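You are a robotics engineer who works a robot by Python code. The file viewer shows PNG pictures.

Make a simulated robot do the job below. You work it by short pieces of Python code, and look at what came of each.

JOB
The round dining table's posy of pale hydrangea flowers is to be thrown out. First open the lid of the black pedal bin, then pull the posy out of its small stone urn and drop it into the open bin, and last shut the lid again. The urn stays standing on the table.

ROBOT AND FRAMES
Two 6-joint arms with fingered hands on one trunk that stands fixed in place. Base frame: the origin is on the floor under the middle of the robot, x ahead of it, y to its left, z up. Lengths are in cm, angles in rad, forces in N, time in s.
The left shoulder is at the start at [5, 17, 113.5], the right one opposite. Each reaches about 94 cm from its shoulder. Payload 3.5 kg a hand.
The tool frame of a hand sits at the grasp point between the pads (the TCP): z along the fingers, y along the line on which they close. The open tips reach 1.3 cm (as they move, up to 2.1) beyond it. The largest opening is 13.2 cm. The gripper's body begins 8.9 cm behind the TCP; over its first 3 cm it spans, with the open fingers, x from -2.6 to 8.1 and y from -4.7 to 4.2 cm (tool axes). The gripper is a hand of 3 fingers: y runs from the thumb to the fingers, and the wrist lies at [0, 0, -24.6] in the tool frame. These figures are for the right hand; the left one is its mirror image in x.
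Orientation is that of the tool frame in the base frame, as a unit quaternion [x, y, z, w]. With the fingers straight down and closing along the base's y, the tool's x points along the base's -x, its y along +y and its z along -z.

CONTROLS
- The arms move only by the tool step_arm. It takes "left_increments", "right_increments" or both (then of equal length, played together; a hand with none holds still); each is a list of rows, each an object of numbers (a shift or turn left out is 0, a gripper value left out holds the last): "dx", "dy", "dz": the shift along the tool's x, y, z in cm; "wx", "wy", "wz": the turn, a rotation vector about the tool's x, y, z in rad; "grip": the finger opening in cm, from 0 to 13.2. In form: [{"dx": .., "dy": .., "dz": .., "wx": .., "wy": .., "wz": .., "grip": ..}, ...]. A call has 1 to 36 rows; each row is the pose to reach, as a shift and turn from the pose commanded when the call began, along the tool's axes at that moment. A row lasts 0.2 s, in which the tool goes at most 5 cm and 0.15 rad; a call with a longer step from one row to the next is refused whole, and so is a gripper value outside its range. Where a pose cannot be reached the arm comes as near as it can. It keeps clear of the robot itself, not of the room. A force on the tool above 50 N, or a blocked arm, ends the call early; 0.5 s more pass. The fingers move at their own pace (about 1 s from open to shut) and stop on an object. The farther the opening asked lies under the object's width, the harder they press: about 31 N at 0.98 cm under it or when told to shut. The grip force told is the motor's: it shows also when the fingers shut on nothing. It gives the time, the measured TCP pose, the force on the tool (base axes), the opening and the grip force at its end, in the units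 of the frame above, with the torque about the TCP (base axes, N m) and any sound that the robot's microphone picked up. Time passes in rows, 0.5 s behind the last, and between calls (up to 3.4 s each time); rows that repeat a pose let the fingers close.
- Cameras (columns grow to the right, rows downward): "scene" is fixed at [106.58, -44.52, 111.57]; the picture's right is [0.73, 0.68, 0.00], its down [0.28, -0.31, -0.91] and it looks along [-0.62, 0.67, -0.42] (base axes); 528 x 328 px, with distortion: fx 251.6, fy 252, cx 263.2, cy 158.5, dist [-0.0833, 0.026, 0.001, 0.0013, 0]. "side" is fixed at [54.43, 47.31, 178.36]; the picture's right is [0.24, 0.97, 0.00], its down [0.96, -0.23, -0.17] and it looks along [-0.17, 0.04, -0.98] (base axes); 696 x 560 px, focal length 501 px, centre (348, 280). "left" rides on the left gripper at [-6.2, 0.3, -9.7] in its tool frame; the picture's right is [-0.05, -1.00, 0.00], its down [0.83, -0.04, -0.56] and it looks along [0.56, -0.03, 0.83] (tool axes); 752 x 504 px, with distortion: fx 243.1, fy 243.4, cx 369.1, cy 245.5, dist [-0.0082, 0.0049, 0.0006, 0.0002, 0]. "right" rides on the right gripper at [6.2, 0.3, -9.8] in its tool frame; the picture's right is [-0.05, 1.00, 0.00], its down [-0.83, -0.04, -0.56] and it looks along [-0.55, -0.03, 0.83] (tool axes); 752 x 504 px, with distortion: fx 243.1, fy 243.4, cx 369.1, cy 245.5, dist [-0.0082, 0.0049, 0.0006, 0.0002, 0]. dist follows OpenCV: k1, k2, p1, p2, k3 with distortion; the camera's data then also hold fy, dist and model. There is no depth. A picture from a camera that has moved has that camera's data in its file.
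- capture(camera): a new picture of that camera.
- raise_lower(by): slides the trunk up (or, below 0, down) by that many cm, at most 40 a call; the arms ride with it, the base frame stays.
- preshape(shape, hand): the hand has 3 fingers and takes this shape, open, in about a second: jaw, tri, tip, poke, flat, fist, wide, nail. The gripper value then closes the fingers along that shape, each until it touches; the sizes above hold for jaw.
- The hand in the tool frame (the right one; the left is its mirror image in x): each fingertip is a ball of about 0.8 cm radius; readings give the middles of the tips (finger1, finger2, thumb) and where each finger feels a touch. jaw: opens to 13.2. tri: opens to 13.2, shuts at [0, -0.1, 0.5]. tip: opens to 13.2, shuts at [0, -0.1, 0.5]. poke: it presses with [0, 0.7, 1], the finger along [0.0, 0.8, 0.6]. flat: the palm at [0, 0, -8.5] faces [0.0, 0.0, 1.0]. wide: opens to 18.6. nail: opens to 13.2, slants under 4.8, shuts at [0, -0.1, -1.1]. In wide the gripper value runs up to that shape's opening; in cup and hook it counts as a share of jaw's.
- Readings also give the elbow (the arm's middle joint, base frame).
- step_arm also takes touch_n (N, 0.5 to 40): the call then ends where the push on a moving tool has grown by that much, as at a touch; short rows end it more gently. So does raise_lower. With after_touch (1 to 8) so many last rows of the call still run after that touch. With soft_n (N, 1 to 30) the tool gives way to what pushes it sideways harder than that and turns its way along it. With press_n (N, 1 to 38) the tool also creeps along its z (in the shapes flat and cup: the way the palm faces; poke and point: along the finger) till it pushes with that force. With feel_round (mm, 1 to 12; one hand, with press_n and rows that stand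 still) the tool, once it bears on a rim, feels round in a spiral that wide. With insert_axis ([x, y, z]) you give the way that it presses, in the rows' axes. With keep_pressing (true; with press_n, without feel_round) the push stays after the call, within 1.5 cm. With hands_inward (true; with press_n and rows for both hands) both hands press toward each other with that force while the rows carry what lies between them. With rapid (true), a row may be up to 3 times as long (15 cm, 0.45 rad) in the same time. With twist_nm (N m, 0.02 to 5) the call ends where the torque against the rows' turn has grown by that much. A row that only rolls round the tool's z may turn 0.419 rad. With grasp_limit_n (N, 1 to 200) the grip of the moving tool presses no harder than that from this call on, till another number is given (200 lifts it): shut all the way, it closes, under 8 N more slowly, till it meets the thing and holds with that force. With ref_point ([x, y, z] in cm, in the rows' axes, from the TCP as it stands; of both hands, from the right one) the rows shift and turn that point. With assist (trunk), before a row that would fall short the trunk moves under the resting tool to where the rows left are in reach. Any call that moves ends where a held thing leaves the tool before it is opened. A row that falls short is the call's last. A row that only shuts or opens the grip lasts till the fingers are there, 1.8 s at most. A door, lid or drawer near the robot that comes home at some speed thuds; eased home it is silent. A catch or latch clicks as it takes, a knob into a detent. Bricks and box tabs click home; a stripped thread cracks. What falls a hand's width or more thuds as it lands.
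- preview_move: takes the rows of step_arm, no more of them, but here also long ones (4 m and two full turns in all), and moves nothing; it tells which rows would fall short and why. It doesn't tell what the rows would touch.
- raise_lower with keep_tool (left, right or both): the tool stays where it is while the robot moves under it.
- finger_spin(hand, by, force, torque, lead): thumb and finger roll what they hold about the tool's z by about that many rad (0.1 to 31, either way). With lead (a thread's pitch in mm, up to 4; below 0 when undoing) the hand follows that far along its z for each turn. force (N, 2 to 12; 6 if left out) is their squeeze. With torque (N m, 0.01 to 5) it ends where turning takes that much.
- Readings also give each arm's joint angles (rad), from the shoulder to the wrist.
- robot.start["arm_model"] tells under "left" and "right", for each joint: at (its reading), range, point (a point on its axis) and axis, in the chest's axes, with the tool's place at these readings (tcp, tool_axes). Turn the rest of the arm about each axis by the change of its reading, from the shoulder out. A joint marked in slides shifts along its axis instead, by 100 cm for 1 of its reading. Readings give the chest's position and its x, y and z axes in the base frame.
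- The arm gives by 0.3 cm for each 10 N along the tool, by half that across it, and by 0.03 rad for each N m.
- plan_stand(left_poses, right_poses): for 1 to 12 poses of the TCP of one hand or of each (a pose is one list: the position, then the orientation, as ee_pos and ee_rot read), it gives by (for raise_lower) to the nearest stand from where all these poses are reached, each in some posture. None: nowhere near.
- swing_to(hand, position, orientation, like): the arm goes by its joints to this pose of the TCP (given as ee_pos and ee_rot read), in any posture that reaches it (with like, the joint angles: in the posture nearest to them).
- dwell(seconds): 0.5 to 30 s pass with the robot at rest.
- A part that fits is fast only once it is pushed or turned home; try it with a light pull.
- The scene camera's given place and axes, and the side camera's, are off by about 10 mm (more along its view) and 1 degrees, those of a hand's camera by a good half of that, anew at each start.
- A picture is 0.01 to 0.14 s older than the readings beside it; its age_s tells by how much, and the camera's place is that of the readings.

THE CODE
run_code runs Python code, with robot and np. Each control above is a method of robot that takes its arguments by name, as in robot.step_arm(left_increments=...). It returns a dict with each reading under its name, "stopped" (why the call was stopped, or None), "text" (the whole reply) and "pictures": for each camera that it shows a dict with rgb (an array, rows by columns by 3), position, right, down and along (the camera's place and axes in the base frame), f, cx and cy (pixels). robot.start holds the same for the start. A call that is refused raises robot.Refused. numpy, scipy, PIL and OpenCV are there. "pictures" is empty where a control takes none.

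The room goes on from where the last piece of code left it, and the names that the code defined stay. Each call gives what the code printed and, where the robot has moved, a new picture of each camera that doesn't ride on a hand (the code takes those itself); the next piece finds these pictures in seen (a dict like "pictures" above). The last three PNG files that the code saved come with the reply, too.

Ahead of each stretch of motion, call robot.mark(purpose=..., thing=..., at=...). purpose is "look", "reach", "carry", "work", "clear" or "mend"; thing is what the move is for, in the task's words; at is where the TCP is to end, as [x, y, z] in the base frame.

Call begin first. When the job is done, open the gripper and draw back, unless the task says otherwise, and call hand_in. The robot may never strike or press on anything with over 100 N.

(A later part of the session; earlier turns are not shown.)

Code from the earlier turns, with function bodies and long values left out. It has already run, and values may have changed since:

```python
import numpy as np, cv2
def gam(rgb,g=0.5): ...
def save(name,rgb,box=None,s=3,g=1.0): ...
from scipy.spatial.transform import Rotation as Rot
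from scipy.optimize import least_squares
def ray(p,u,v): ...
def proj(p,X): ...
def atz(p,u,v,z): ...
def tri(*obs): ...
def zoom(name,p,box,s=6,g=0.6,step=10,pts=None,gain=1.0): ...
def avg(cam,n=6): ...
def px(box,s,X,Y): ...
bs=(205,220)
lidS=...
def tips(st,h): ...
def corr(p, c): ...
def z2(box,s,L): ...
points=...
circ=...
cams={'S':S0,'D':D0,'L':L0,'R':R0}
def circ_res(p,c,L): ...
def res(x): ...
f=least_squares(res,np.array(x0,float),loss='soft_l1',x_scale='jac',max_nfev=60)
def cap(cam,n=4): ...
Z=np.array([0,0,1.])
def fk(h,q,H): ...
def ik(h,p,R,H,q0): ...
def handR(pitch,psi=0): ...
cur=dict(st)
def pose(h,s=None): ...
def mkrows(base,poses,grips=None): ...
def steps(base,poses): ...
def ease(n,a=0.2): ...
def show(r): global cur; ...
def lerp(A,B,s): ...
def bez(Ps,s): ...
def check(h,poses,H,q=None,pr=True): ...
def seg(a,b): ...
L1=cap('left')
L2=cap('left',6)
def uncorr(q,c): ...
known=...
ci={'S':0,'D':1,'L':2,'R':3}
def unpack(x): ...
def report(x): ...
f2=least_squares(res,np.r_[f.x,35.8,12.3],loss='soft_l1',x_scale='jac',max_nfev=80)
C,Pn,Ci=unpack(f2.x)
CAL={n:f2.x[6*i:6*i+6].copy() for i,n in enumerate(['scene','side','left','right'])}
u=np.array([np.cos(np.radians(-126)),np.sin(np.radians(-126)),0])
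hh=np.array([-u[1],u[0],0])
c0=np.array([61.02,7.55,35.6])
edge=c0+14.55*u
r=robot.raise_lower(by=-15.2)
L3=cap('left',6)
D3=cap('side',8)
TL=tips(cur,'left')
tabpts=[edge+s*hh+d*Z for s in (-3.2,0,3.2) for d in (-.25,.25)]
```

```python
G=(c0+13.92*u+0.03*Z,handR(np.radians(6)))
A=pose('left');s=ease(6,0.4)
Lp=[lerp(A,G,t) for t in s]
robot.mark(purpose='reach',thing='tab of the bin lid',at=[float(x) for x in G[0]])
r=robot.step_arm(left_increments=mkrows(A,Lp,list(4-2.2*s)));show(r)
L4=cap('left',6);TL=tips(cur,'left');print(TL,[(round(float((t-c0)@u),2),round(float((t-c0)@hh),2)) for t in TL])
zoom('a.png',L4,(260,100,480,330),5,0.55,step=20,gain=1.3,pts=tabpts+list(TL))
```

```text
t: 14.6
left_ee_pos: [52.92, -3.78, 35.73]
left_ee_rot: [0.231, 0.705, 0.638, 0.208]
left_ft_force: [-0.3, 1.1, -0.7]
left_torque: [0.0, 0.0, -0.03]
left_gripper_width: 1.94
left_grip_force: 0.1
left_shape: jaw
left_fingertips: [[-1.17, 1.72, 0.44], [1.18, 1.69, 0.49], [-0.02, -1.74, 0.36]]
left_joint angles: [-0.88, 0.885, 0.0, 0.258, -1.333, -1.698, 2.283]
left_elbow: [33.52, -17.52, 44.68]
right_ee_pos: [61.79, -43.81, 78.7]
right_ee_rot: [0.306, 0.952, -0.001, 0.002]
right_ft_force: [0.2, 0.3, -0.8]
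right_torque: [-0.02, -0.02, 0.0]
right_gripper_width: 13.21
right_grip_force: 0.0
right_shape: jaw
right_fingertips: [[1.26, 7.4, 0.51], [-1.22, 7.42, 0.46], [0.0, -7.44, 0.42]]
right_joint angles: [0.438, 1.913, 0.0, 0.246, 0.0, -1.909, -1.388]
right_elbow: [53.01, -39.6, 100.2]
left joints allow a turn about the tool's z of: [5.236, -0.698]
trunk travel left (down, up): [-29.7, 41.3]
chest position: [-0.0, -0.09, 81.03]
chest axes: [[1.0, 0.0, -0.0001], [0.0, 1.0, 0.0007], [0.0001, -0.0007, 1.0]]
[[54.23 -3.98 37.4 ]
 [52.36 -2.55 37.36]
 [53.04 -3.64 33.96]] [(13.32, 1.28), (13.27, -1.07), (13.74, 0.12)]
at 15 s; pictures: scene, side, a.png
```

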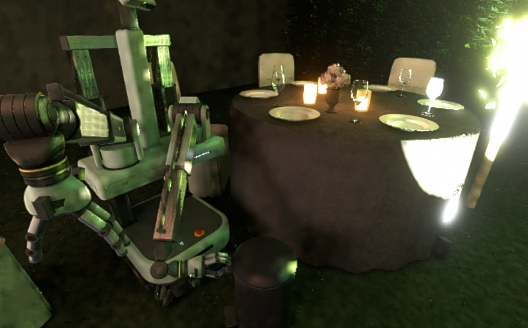

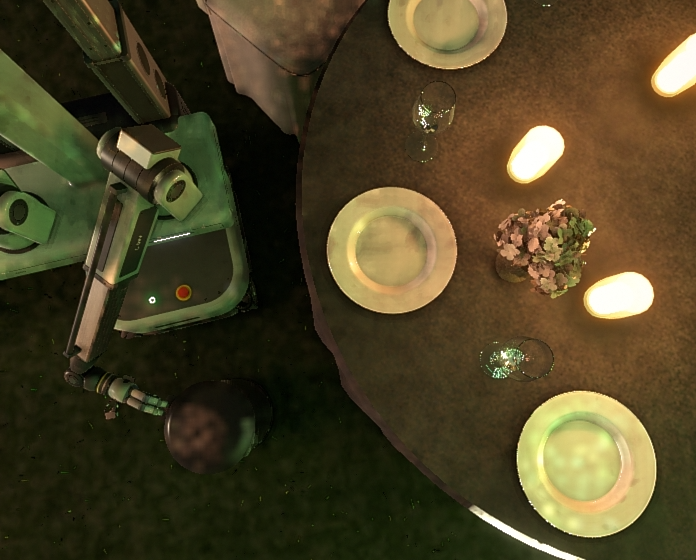

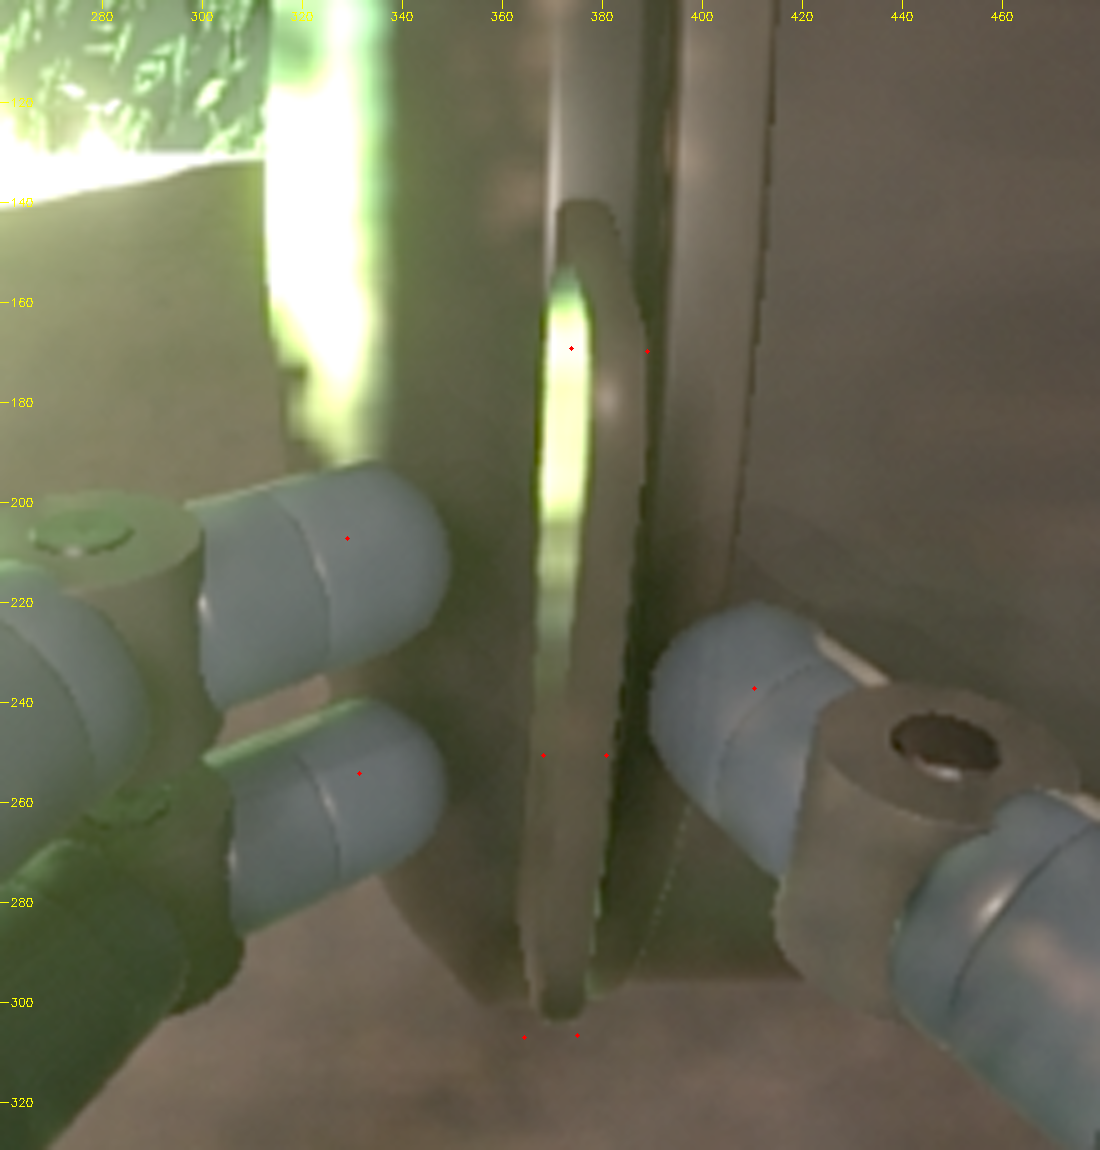

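```python
robot.mark(purpose='work',thing='open the lid of the black pedal bin',at=[71.0,21.3,61.0])
r=robot.step_arm(left_increments=[{'grip':0.0}],grasp_limit_n=9);show(r)
print([k for k in r])
L5=cap('left',4);TL=tips(cur,'left');print(TL,[(round(float((t-c0)@u),2),round(float((t-c0)@hh),2)) for t in TL])
zoom('a.png',L5,(260,100,480,330),4,0.55,step=20,gain=1.3,pts=tabpts+list(TL))
```

```text
t: 16.6
left_ee_pos: [52.86, -3.66, 35.57]
left_ee_rot: [0.231, 0.705, 0.638, 0.208]
left_ft_force: [0.7, 1.6, 0.5]
left_mean force: [0.4, 0.42, -0.08]
left_torque: [0.01, 0.04, -0.01]
left_gripper_width: 0.35
left_grip_force: 8.8
left_shape: jaw
left_fingertips: [[-1.24, 0.69, 0.48], [1.15, 0.71, 0.54], [-0.03, -1.08, 0.42]]
left_touch: [[-1.17, 0.09, 0.51], [1.06, 0.11, 0.54], [0.06, -0.47, 0.27]]
left_joint angles: [-0.88, 0.883, 0.0, 0.258, -1.335, -1.696, 2.283]
left_elbow: [33.47, -17.3, 44.23]
right_ee_pos: [61.8, -43.8, 78.69]
right_ee_rot: [0.306, 0.952, -0.001, 0.002]
right_ft_force: [0.4, 0.4, -0.2]
right_mean force: [0.02, -0.03, -0.08]
right_torque: [0.0, 0.01, 0.0]
right_gripper_width: 13.21
right_grip_force: 0.1
right_shape: jaw
right_fingertips: [[1.26, 7.4, 0.51], [-1.22, 7.42, 0.46], [0.0, -7.44, 0.42]]
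right_joint angles: [0.438, 1.913, 0.0, 0.246, 0.0, -1.909, -1.388]
right_elbow: [53.01, -39.6, 100.2]
left joints allow a turn about the tool's z of: [5.236, -0.698]
trunk travel left (down, up): [-29.7, 41.3]
chest position: [0.01, -0.08, 81.03]
chest axes: [[1.0, 0.0, -0.0001], [0.0, 1.0, 0.0007], [0.0001, -0.0007, 1.0]]
['stopped', 'text', 't', 'left_ee_pos', 'left_ee_rot', 'left_ft_force', 'left_mean force', 'left_torque', 'left_gripper_width', 'left_grip_force', 'left_shape', 'left_fingertips', 'left_touch', 'left_joint angles', 'left_elbow', 'right_ee_pos', 'right_ee_rot', 'right_ft_force', 'right_mean force', 'right_torque', 'right_gripper_width', 'right_grip_force', 'right_shape', 'right_fingertips', 'right_joint angles', 'right_elbow', "left joints allow a turn about the tool's z of", 'trunk travel left (down, up)', 'chest position', 'chest axes', 'pictures']
[[54.18 -3.95 36.21]
 [52.29 -2.49 36.22]
 [53.07 -3.43 34.45]] [(13.32, 1.23), (13.25, -1.16), (13.56, 0.02)]
at 17 s; pictures: scene, side, a.png
```

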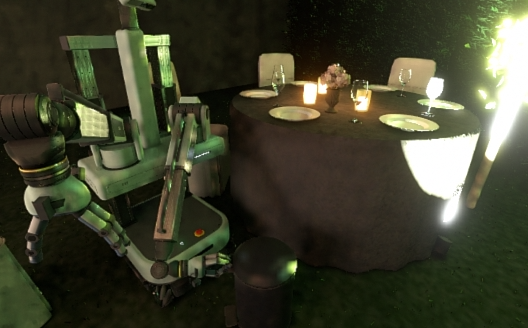

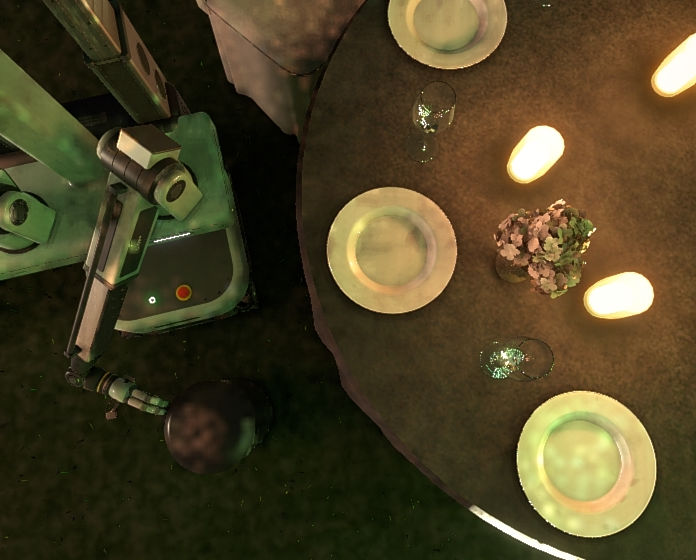

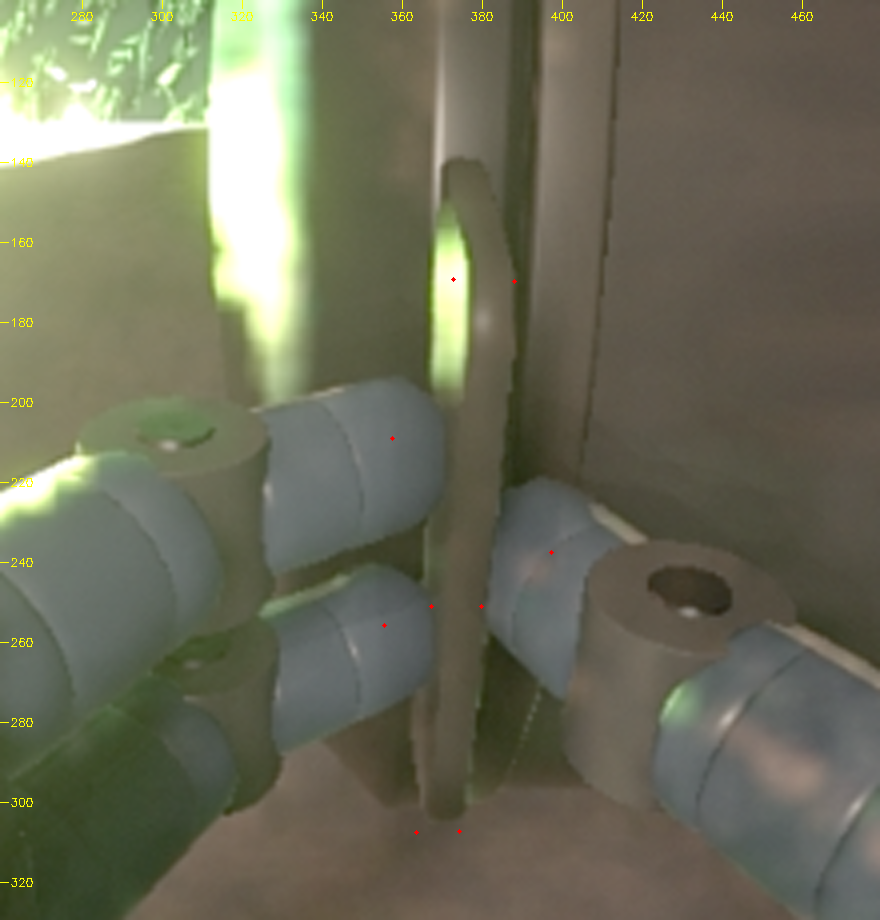

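```python
hinge=c0-12.4*u;hinge[2]=35.0
axs=np.cross(u,Z)
G=pose('left');pin0=G[0]+0.45*G[1][:,2]
def lidpose(a,hinge_=None,k=0.86):
    hg=hinge if hinge_ is None else hinge_
    Rl=Rot.from_rotvec(axs*np.radians(a));R=Rot.from_rotvec(axs*np.radians(a)*k).as_matrix()@G[1]
    return hg+Rl.apply(pin0-hg)-0.45*R[:,2],R
s=ease(11,0.3);Lp=[lidpose(45*t) for t in s];print(steps(G,Lp))
r=robot.step_arm(left_increments=mkrows(G,Lp+[Lp[-1]]*2));show(r);cmd=Lp[-1]
L6=cap('left',4);D6=cap('side',6);S6=cap('scene',6)
def lidpts(a,hg=None):
    hg=hinge if hg is None else hg
    Rl=Rot.from_rotvec(axs*np.radians(a))
    P=[c0+12.4*np.array([np.cos(t),np.sin(t),0])-0.3*Z for t in np.arange(0,6.28,.262)]+tabpts
    return list(hg+Rl.apply(np.array(P)-hg))
rim=[c0+12.35*np.array([np.cos(t),np.sin(t),0])-0.9*Z for t in np.arange(0,6.28,.262)]
zoom('a.png',L6,(260,100,480,330),4,0.55,step=20,gain=1.3,pts=lidpts(45))
zoom('b.png',D6,(110,360,290,490),6,0.55,gain=2,pts=lidpts(45)+rim)
zoom('c.png',S6,(190,170,330,328),6,0.55,gain=2,pts=lidpts(45)+rim)
```

```text
(np.float64(2.382297226797658), 0.0781945310673504)
t: 19.3
left_ee_pos: [57.6, 2.79, 53.88]
left_ee_rot: [0.285, 0.878, 0.367, 0.121]
left_ft_force: [1.8, -0.9, -3.2]
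left_mean force: [2.3, -0.85, -1.94]
left_torque: [-0.02, 0.0, -0.01]
left_gripper_width: 0.32
left_grip_force: 8.8
left_shape: jaw
left_fingertips: [[-1.24, 0.69, 0.48], [1.15, 0.71, 0.54], [-0.03, -1.08, 0.42]]
left_touch: [[-1.03, 0.01, 0.45], [1.19, 0.1, 0.51], [0.01, -0.35, 0.37]]
left_joint angles: [-0.59, 1.381, 0.0, 0.098, -0.803, -1.407, 1.684]
left_elbow: [39.19, -5.81, 73.17]
right_ee_pos: [61.82, -43.8, 78.67]
right_ee_rot: [0.306, 0.952, 0.0, 0.001]
right_ft_force: [0.4, 0.3, -0.5]
right_mean force: [0.3, -0.22, 0.15]
right_torque: [0.03, -0.03, -0.03]
right_gripper_width: 13.21
right_grip_force: 0.0
right_shape: jaw
right_fingertips: [[1.26, 7.4, 0.51], [-1.22, 7.42, 0.46], [0.0, -7.44, 0.42]]
right_joint angles: [0.438, 1.913, 0.0, 0.246, 0.0, -1.909, -1.388]
right_elbow: [53.01, -39.6, 100.2]
left joints allow a turn about the tool's z of: [4.538, -1.222]
trunk travel left (down, up): [-29.7, 41.3]
chest position: [0.03, -0.08, 81.03]
chest axes: [[1.0, 0.0, -0.0004], [0.0, 1.0, 0.0006], [0.0004, -0.0006, 1.0]]
at 19 s; pictures: scene, side, a.png, b.png, c.png
```

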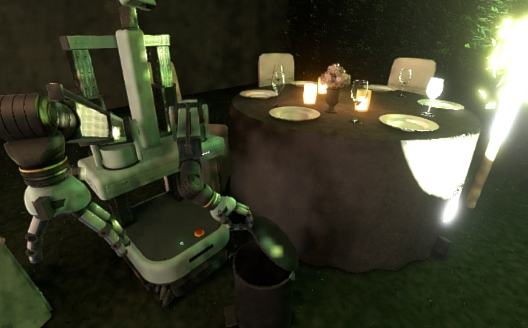

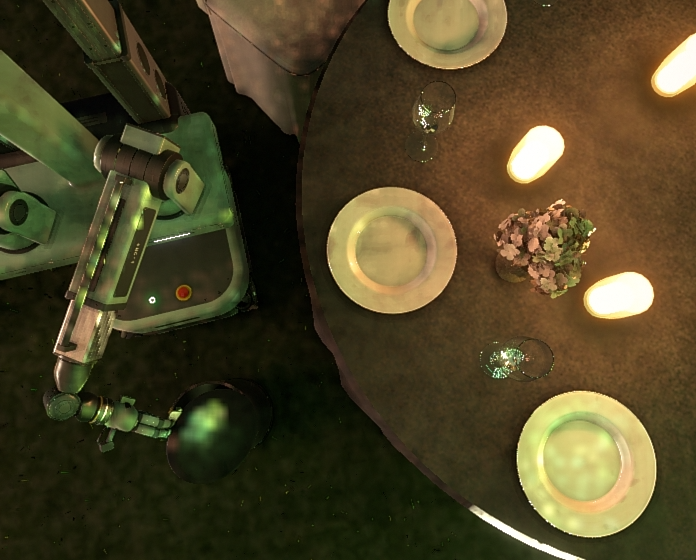

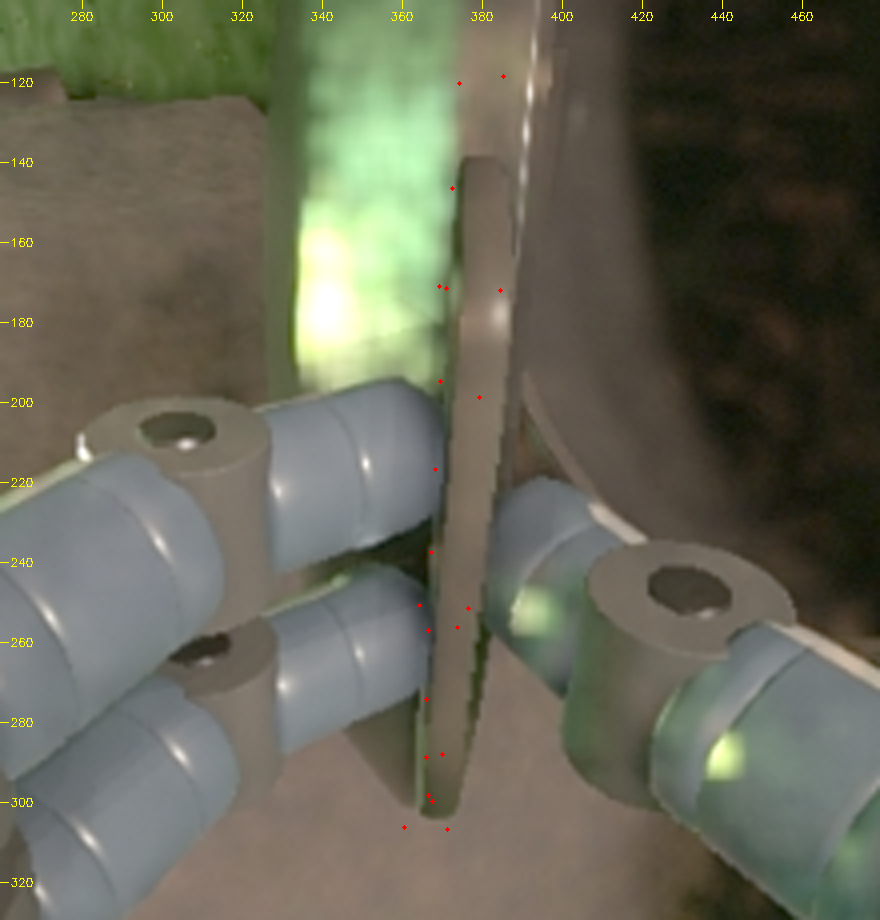

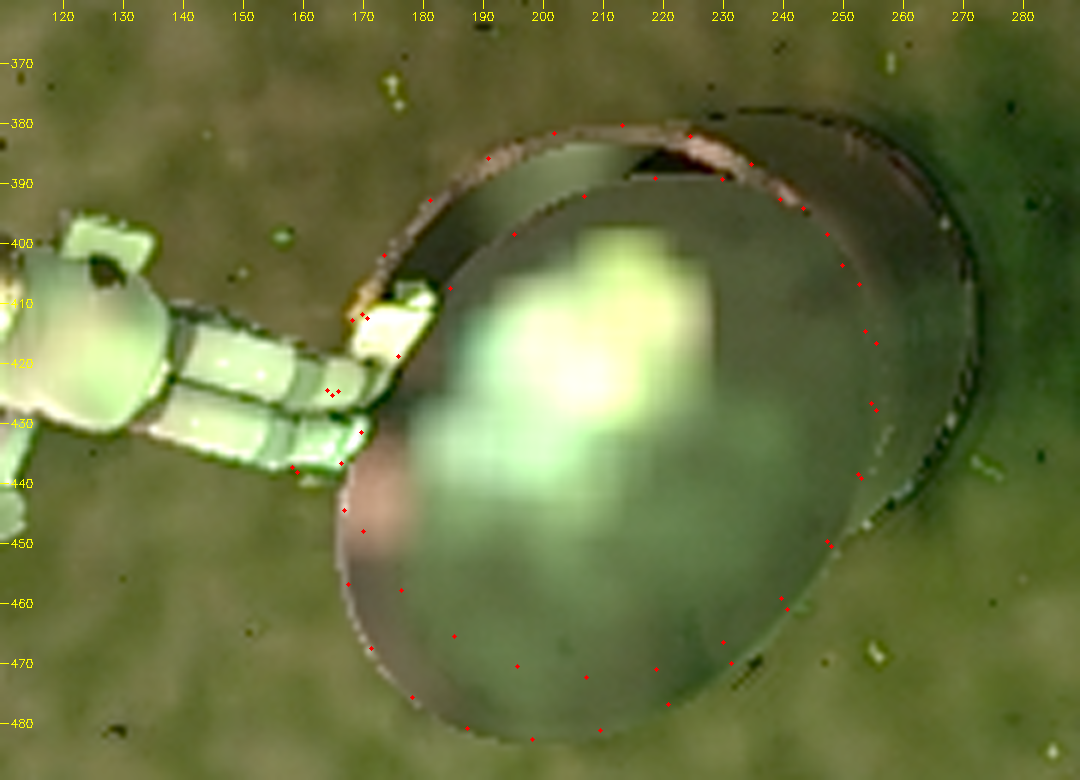

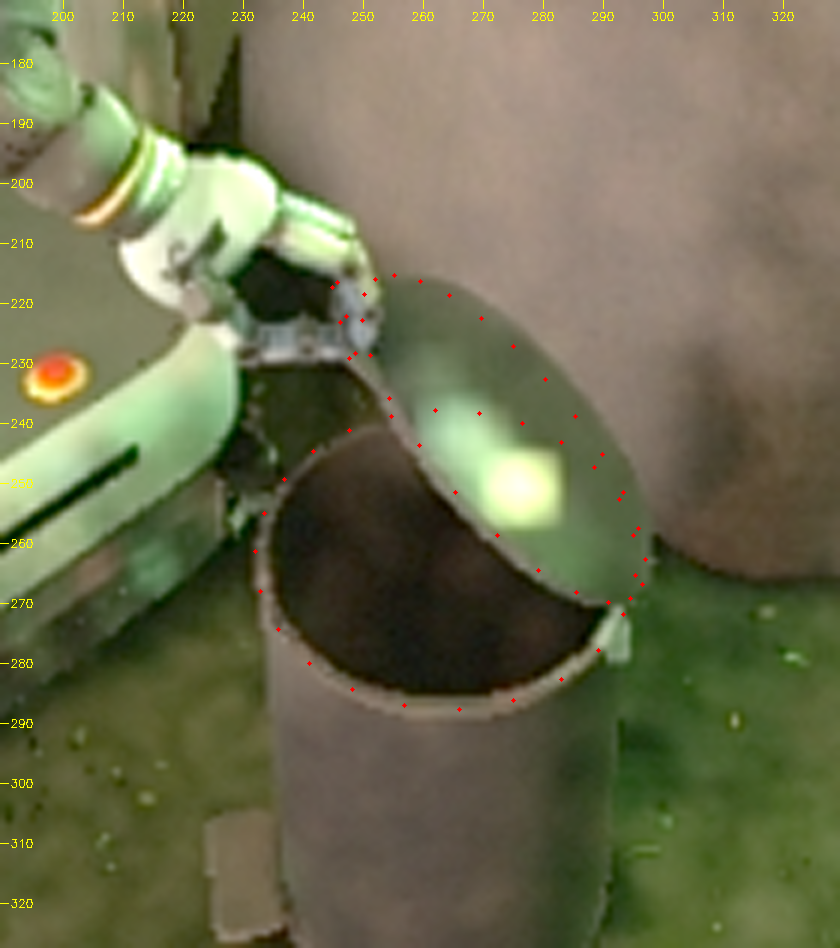

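```python
def lp(a,lat=0,rad=0,k=.86):
    p,R=lidpose(a,k=k);ar=np.radians(a)
    return p+lat*hh+rad*(u*np.cos(ar)+Z*np.sin(ar)),R
def frc(a):
    F=np.array(cur['left_mean force']) if 'left_mean force' in r else np.array(cur['left_ft_force']);ar=np.radians(a)
    print('radial %.2f tangent %.2f lateral %.2f'%(F@(u*np.cos(ar)+Z*np.sin(ar)),F@(-u*np.sin(ar)+Z*np.cos(ar)),F@hh),'pos err',pose('left')[0]-cmd[0])
def brief(r):
    global cur
    cur={**cur,**{k:v for k,v in r.items() if k!='pictures'}}
    print('stopped:',r['stopped']);print('\n'.join(l for l in r['text'].split('\n') if not l.startswith(('right_','chest axes','right joints'))))
frc(45)
s=ease(9,0.3);Lp=[lp(45+37*t,.25*t,-.1*t) for t in s];print(steps(cmd,Lp))
r=robot.step_arm(left_increments=mkrows(cmd,Lp+[Lp[-1]]*2));brief(r);cmd=Lp[-1];frc(82)
L6=cap('left',4);D6=cap('side',6);S6=cap('scene',6)
zoom('a.png',L6,(260,100,480,330),4,0.55,step=20,gain=1.3,pts=lidpts(82))
zoom('b.png',D6,(110,360,290,490),6,0.55,gain=2,pts=lidpts(82)+rim)
zoom('c.png',S6,(190,170,330,328),6,0.55,gain=2,pts=lidpts(82)+rim)
```

```text
radial -1.84 tangent -0.90 lateral 2.36 pos err [ 0.   -0.07 -0.06]
(np.float64(2.3829498037522243), 0.07830658403755283)
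stopped: None
t: 21.7
left_ee_pos: [66.58, 14.86, 61.21]
left_ee_rot: [0.305, 0.945, 0.112, 0.037]
left_ft_force: [-1.4, 0.1, 2.7]
left_mean force: [-1.56, 0.09, 3.19]
left_torque: [-0.05, 0.02, 0.0]
left_gripper_width: 0.35
left_grip_force: 8.6
left_shape: jaw
left_fingertips: [[-1.24, 0.69, 0.48], [1.15, 0.71, 0.54], [-0.03, -1.12, 0.31]]
left_touch: [[-1.14, 0.12, 0.38], [1.15, 0.04, 0.43], [-0.02, -0.38, 0.43]]
left_joint angles: [-0.113, 1.641, 0.0, 0.168, -0.202, -1.522, 1.056]
left_elbow: [53.03, 11.43, 84.72]
left joints allow a turn about the tool's z of: [4.014, -1.92]
trunk travel left (down, up): [-29.7, 41.3]
chest position: [-0.0, -0.06, 81.03]
radial 3.28 tangent -0.39 lateral -1.31 pos err [-0.06 -0.02  0.23]
at 22 s; pictures: scene, side, a.png, b.png, c.png
```

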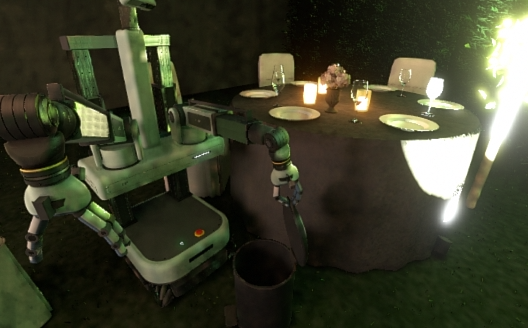

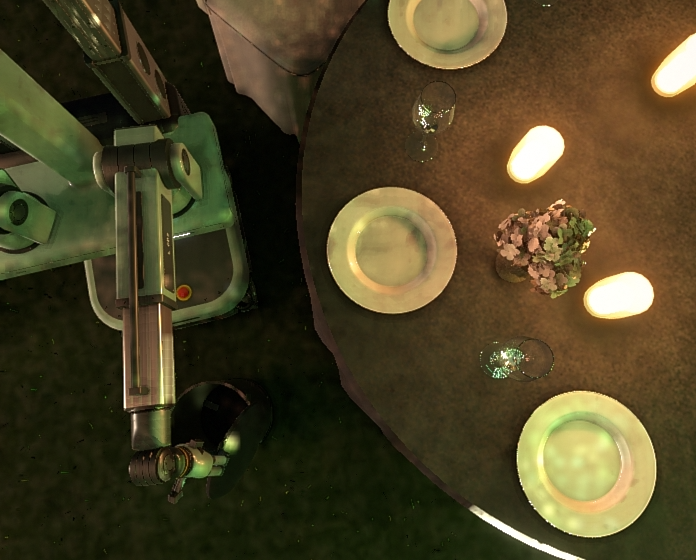

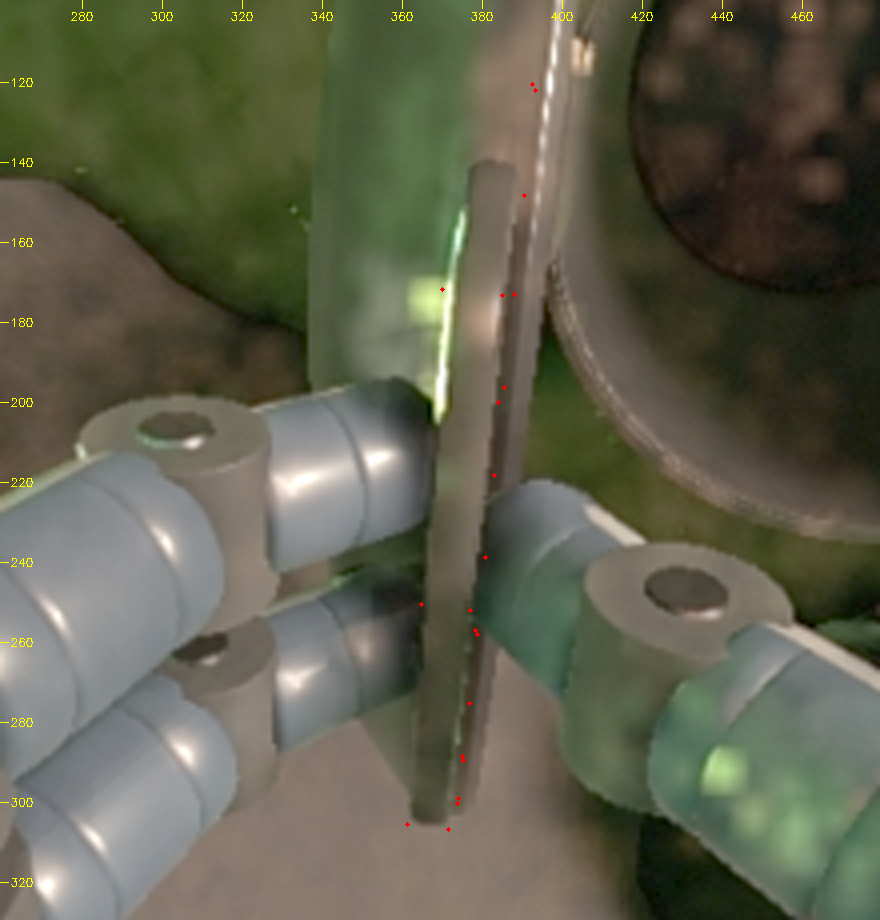

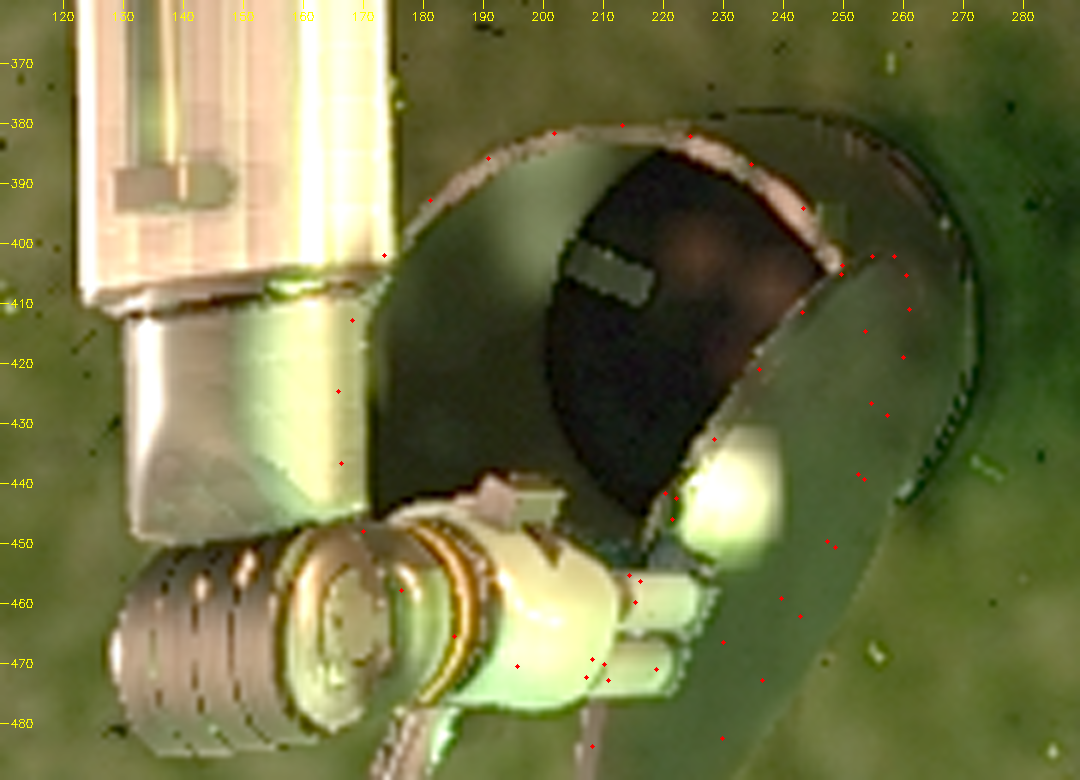

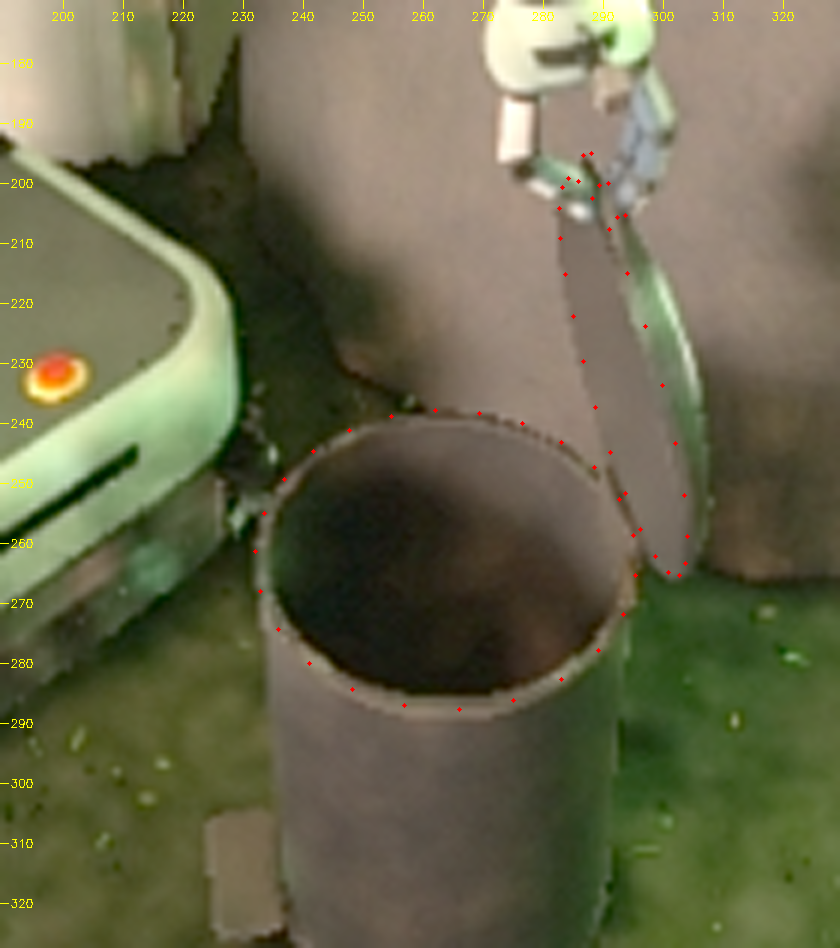

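```python
def lp2(a,pitch,lat=0,rad=0):
    ar=np.radians(a);Rl=Rot.from_rotvec(axs*ar);R=Rot.from_rotvec(axs*np.radians(pitch-6)).as_matrix()@G[1]
    return hinge+Rl.apply(pin0-hinge)-0.45*R[:,2]+lat*hh+rad*(u*np.cos(ar)+Z*np.sin(ar)),R
ts=np.arange(1,13)/12
Lp=[lp2(82+22*t,76.5+12*t,.25-.1*min(1,3*t),-.1+.22*min(1,3*t)+.08*t) for t in ts];print(steps(cmd,Lp))
check('left',Lp[-2:],81.03)
r=robot.step_arm(left_increments=mkrows(cmd,Lp),touch_n=2.0);brief(r)
def lidangle():
    p,R=pose('left');d=p+.45*R[:,2]-hinge;d0=pin0-hinge
    return np.degrees(np.arctan2(d@Z,d@u)-np.arctan2(d0@Z,d0@u)),np.hypot(d@Z,d@u)-np.hypot(d0@Z,d0@u),(d-d0)@hh
print(lidangle());a=lidangle()[0];frc(a)
L6=cap('left',4);D6=cap('side',6);S6=cap('scene',6)
zoom('a.png',L6,(260,100,480,330),4,0.55,step=20,gain=1.3,pts=lidpts(a))
zoom('c.png',S6,(190,170,350,328),6,0.55,gain=2,pts=lidpts(a)+rim)
```

```text
(np.float64(0.8399759152986014), 0.01745329251994369)
[71.93 22.33 60.77] wrist [71.17 21.43 85.34] [ 0.07  1.63  0.    0.24 -0.03 -1.6   0.87] 0.36
[72.41 22.99 60.57] wrist [71.9  22.43 85.16] [ 0.08  1.63  0.    0.25 -0.02 -1.61  0.86] 0.28
stopped: stopped in row 6 (left hand): the force on the tool changed by as much as was asked; the commanded pose now lies on the row's line, as far along as the tool got
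t: 24.2
left_ee_pos: [68.83, 18.04, 61.35]
left_ee_rot: [0.308, 0.948, 0.071, 0.025]
left_ft_force: [1.8, -1.3, 0.0]
left_torque: [-0.02, -0.01, 0.0]
left_gripper_width: 0.35
left_grip_force: 8.1
left_shape: jaw
left_fingertips: [[-1.24, 0.69, 0.48], [1.15, 0.71, 0.54], [-0.03, -1.12, 0.31]]
left_touch: [[-1.16, 0.06, 0.45], [1.29, 0.12, 0.45], [-0.02, -0.43, 0.42]]
left_joint angles: [-0.03, 1.648, 0.0, 0.197, -0.122, -1.559, 0.969]
left_elbow: [56.74, 15.35, 84.7]
left joints allow a turn about the tool's z of: [3.84, -1.92]
trunk travel left (down, up): [-29.6, 41.4]
chest position: [0.03, -0.06, 81.03]
stopped in row 6 (left hand): the force on the tool changed by as much as was asked; the commanded pose now lies on the row's line, as far along as the tool got
(np.float64(90.48181675512356), np.float64(0.09280238275980679), np.float64(0.1651547078131922))
radial 0.00 tangent 0.01 lateral 2.22 pos err [2.19 3.16 0.37]
at 24 s; pictures: scene, side, a.png, c.png
```

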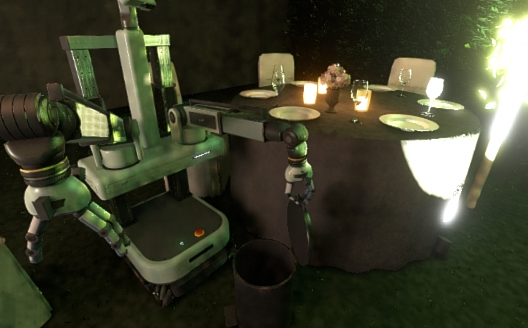

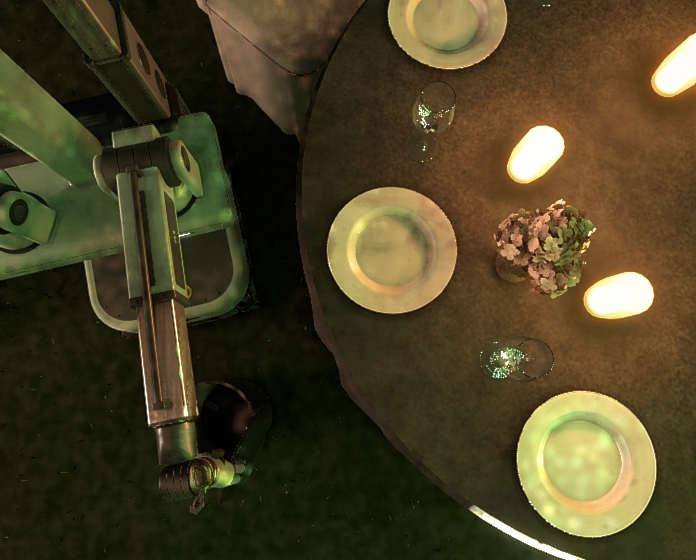

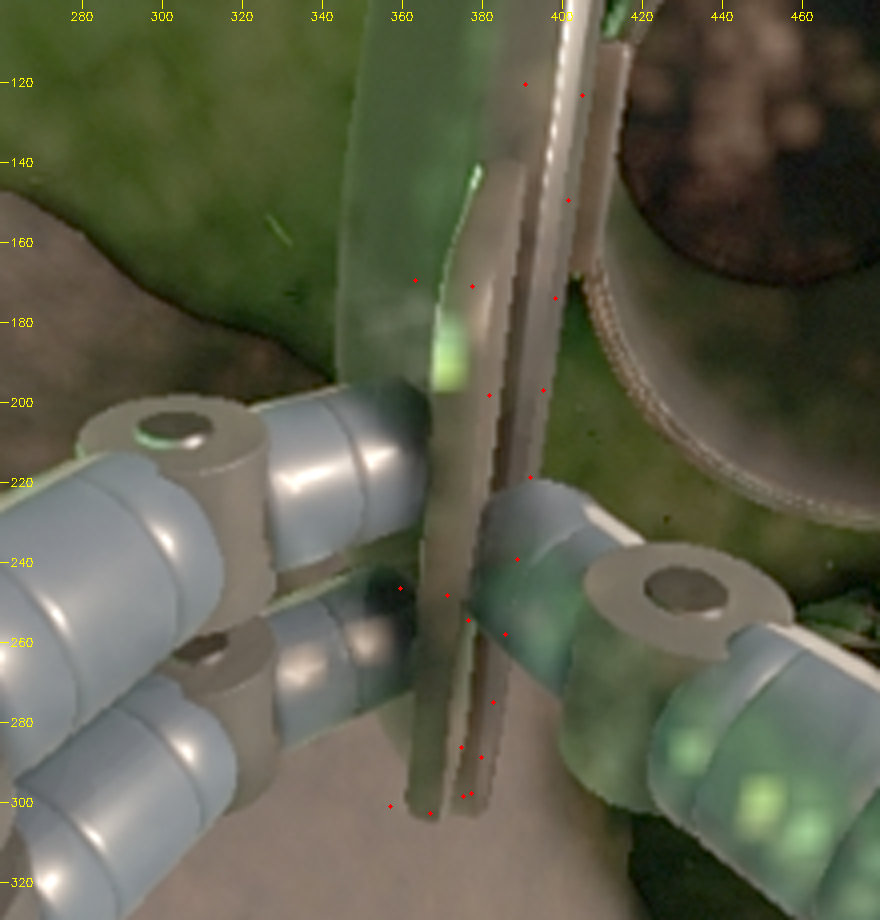

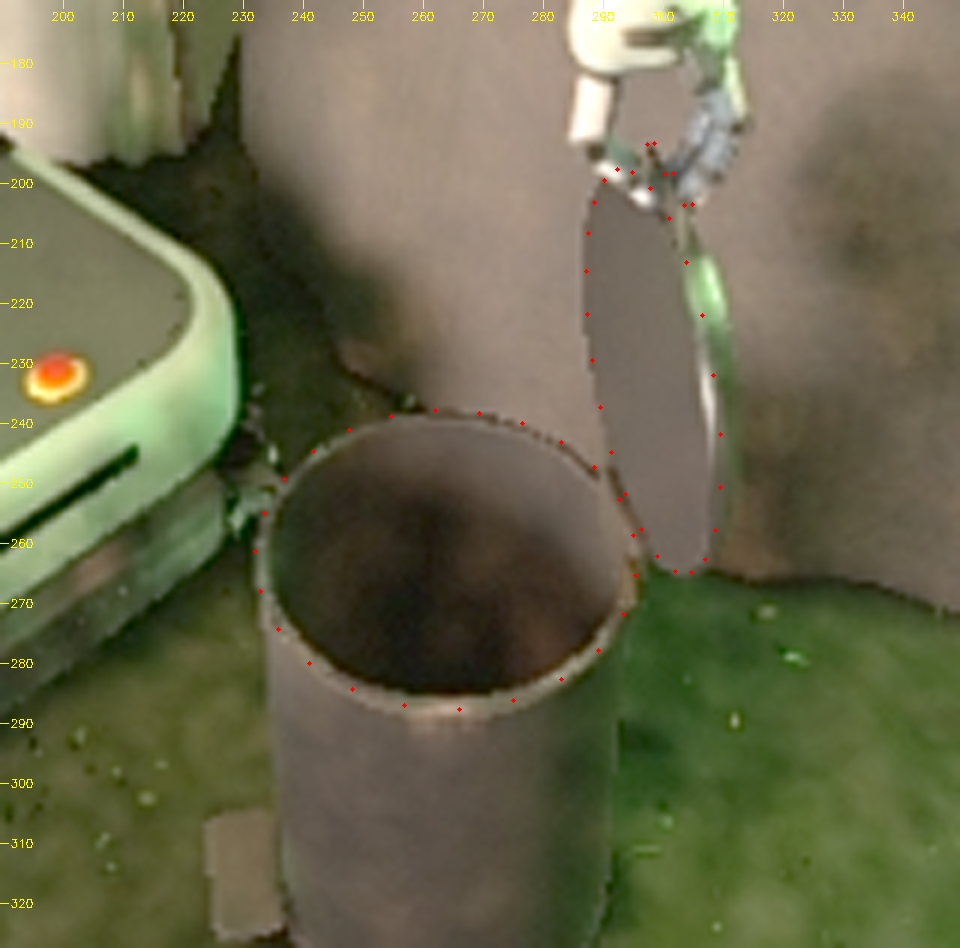

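```python
cmd=pose('left');a0=lidangle()[0]
ts=np.arange(1,9)/8
Lp=[lp2(a0+(104-a0)*t,81.4+7*t,.17+.06*min(1,3*t),.09+.04*t) for t in ts];print(steps(cmd,Lp))
r=robot.step_arm(left_increments=mkrows(cmd,Lp),touch_n=2.5);brief(r)
print(lidangle());a=lidangle()[0];frc(a)
L6=cap('left',4);D6=cap('side',6);S6=cap('scene',6)
zoom('a.png',L6,(260,100,480,330),4,0.55,step=20,gain=1.3,pts=lidpts(a))
zoom('c.png',S6,(190,170,350,328),6,0.55,gain=2,pts=lidpts(a)+rim)
```

```text
(np.float64(0.7718219417099627), 0.015271630954950764)
stopped: stopped in row 4 (left hand): the force on the tool changed by as much as was asked; the commanded pose now lies on the row's line, as far along as the tool got
t: 26.0
left_ee_pos: [70.12, 19.81, 61.27]
left_ee_rot: [0.309, 0.95, 0.052, 0.017]
left_ft_force: [0.8, -1.9, 0.3]
left_torque: [-0.02, 0.03, -0.01]
left_gripper_width: 0.35
left_grip_force: 8.7
left_shape: jaw
left_fingertips: [[-1.24, 0.69, 0.48], [1.15, 0.71, 0.54], [-0.03, -1.12, 0.31]]
left_touch: [[-1.05, 0.13, 0.38], [1.2, 0.06, 0.39], [0.03, -0.42, 0.36]]
left_joint angles: [0.007, 1.646, 0.0, 0.216, -0.087, -1.58, 0.93]
left_elbow: [58.36, 17.53, 85.17]
left joints allow a turn about the tool's z of: [3.84, -2.094]
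trunk travel left (down, up): [-29.6, 41.4]
chest position: [0.03, -0.06, 81.03]
stopped in row 4 (left hand): the force on the tool changed by as much as was asked; the commanded pose now lies on the row's line, as far along as the tool got
(np.float64(95.27900618996594), np.float64(0.1638683582881768), np.float64(0.16686400468099818))
radial 0.20 tangent -1.09 lateral 1.76 pos err [ 1.29  1.77 -0.08]
at 26 s; pictures: scene, side, a.png, c.png
```

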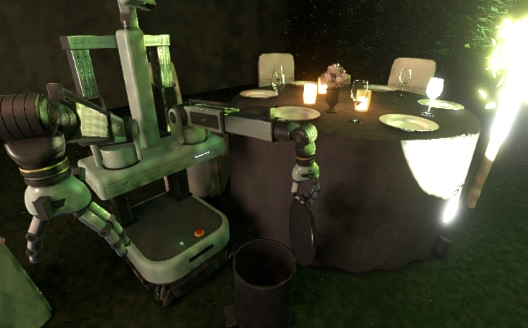

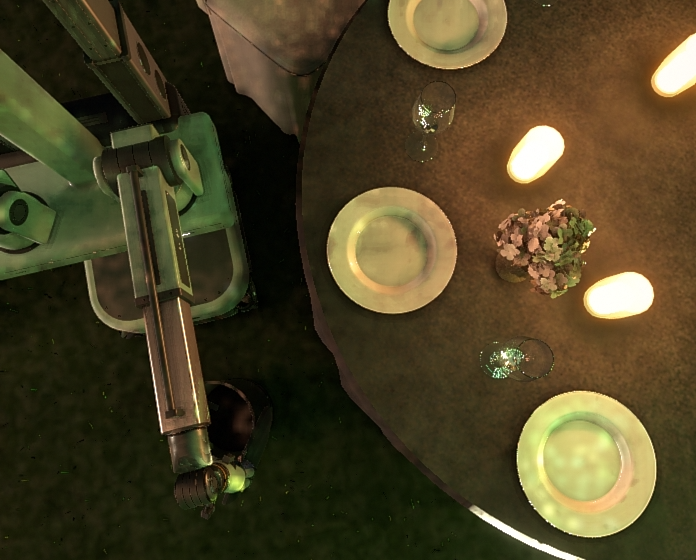

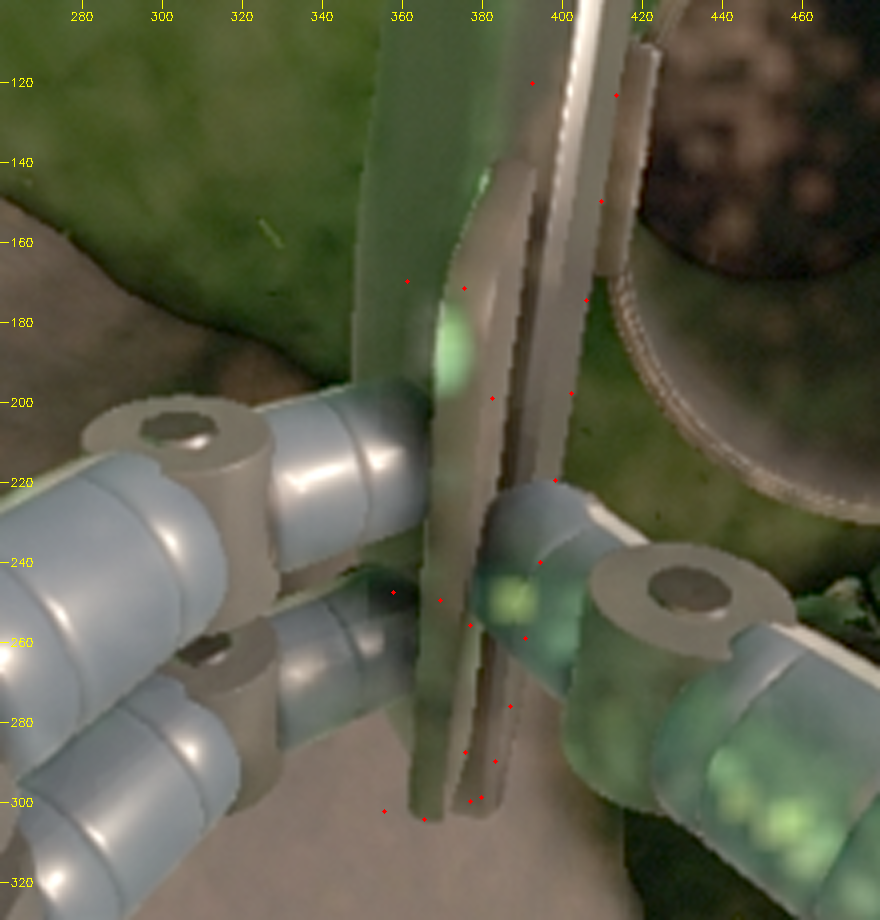

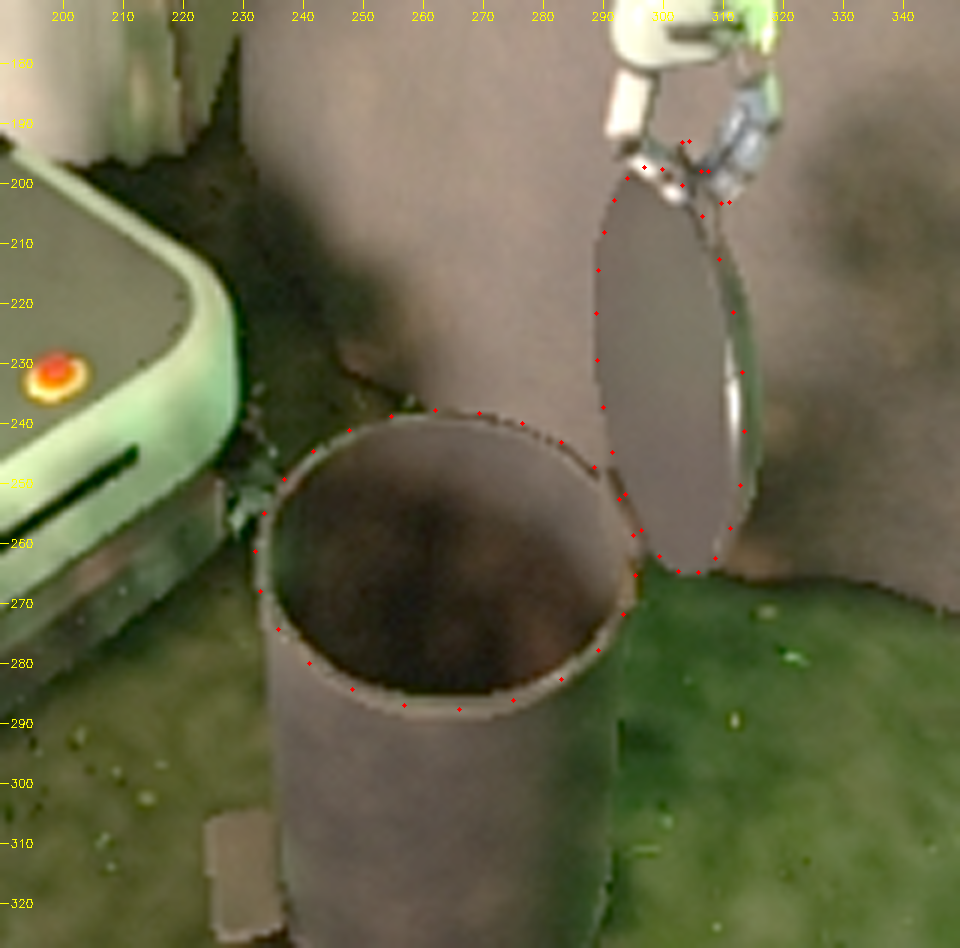

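```python
Gopen=pose('left');aopen=lidangle()[0]
robot.mark(purpose='clear',thing='open lid of the bin',at=[float(x) for x in Gopen[0]+8*Z])
r=robot.step_arm(left_increments=[{'grip':3.5}]);brief(r)
L7=cap('left',4);D7=cap('side',8);S7=cap('scene',8)
zoom('a.png',L7,(260,100,480,330),4,0.55,step=20,gain=1.3,pts=lidpts(aopen))
urn=Pn['urn'].copy();print(urn)
def sph(p,c,r_):
    o=np.array(p['position']);d=(c-o)/np.linalg.norm(c-o);a=np.cross(d,[0.3,.2,1]);a/=np.linalg.norm(a);b=np.cross(d,a)
    return [c+r_*(a*np.cos(t)+b*np.sin(t)) for t in np.arange(0,6.28,.2)]
heads=[atz(D7,517,238,92.6),atz(D7,555,271,92.6),atz(D7,570,225,92.6),np.array([urn[0],urn[1],96.6])]
for h_ in heads: print(h_,np.hypot(*(h_-urn)[:2]),np.degrees(np.arctan2(*(h_-urn)[1::-1])))
zoom('b.png',D7,(470,180,620,320),7,0.7,pts=sum([sph(D7,h_,4.2) for h_ in heads],[]))
zoom('c.png',S7,(305,55,365,120),14,0.7,pts=sum([sph(S7,h_,4.2) for h_ in heads],[]),step=5)
```

```text
stopped: None
t: 27.1
left_ee_pos: [70.04, 19.47, 61.13]
left_ee_rot: [0.309, 0.95, 0.054, 0.018]
left_ft_force: [0.7, 0.8, 0.3]
left_mean force: [0.09, -0.16, 0.5]
left_torque: [-0.02, -0.01, 0.03]
left_gripper_width: 3.61
left_grip_force: 0.0
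left_shape: jaw
left_fingertips: [[-1.19, 2.47, 0.46], [1.23, 2.53, 0.49], [-0.02, -2.66, 0.37]]
left_joint angles: [0.007, 1.644, 0.0, 0.216, -0.087, -1.576, 0.932]
left_elbow: [58.36, 17.53, 85.17]
left joints allow a turn about the tool's z of: [3.84, -2.094]
trunk travel left (down, up): [-29.6, 41.4]
chest position: [0.03, -0.05, 81.03]
[41.94 87.51 75.16]
[39.55 82.89 92.6 ] 5.20245865227755 -117.36203047186528
[46.84 87.64 92.6 ] 4.9007810326184345 1.486504712009744
[39.48 92.79 92.6 ] 5.820967376470356 114.92367841035386
[41.94 87.51 96.6 ] 0.0 0.0
at 27 s; pictures: scene, side, a.png, b.png, c.png
```

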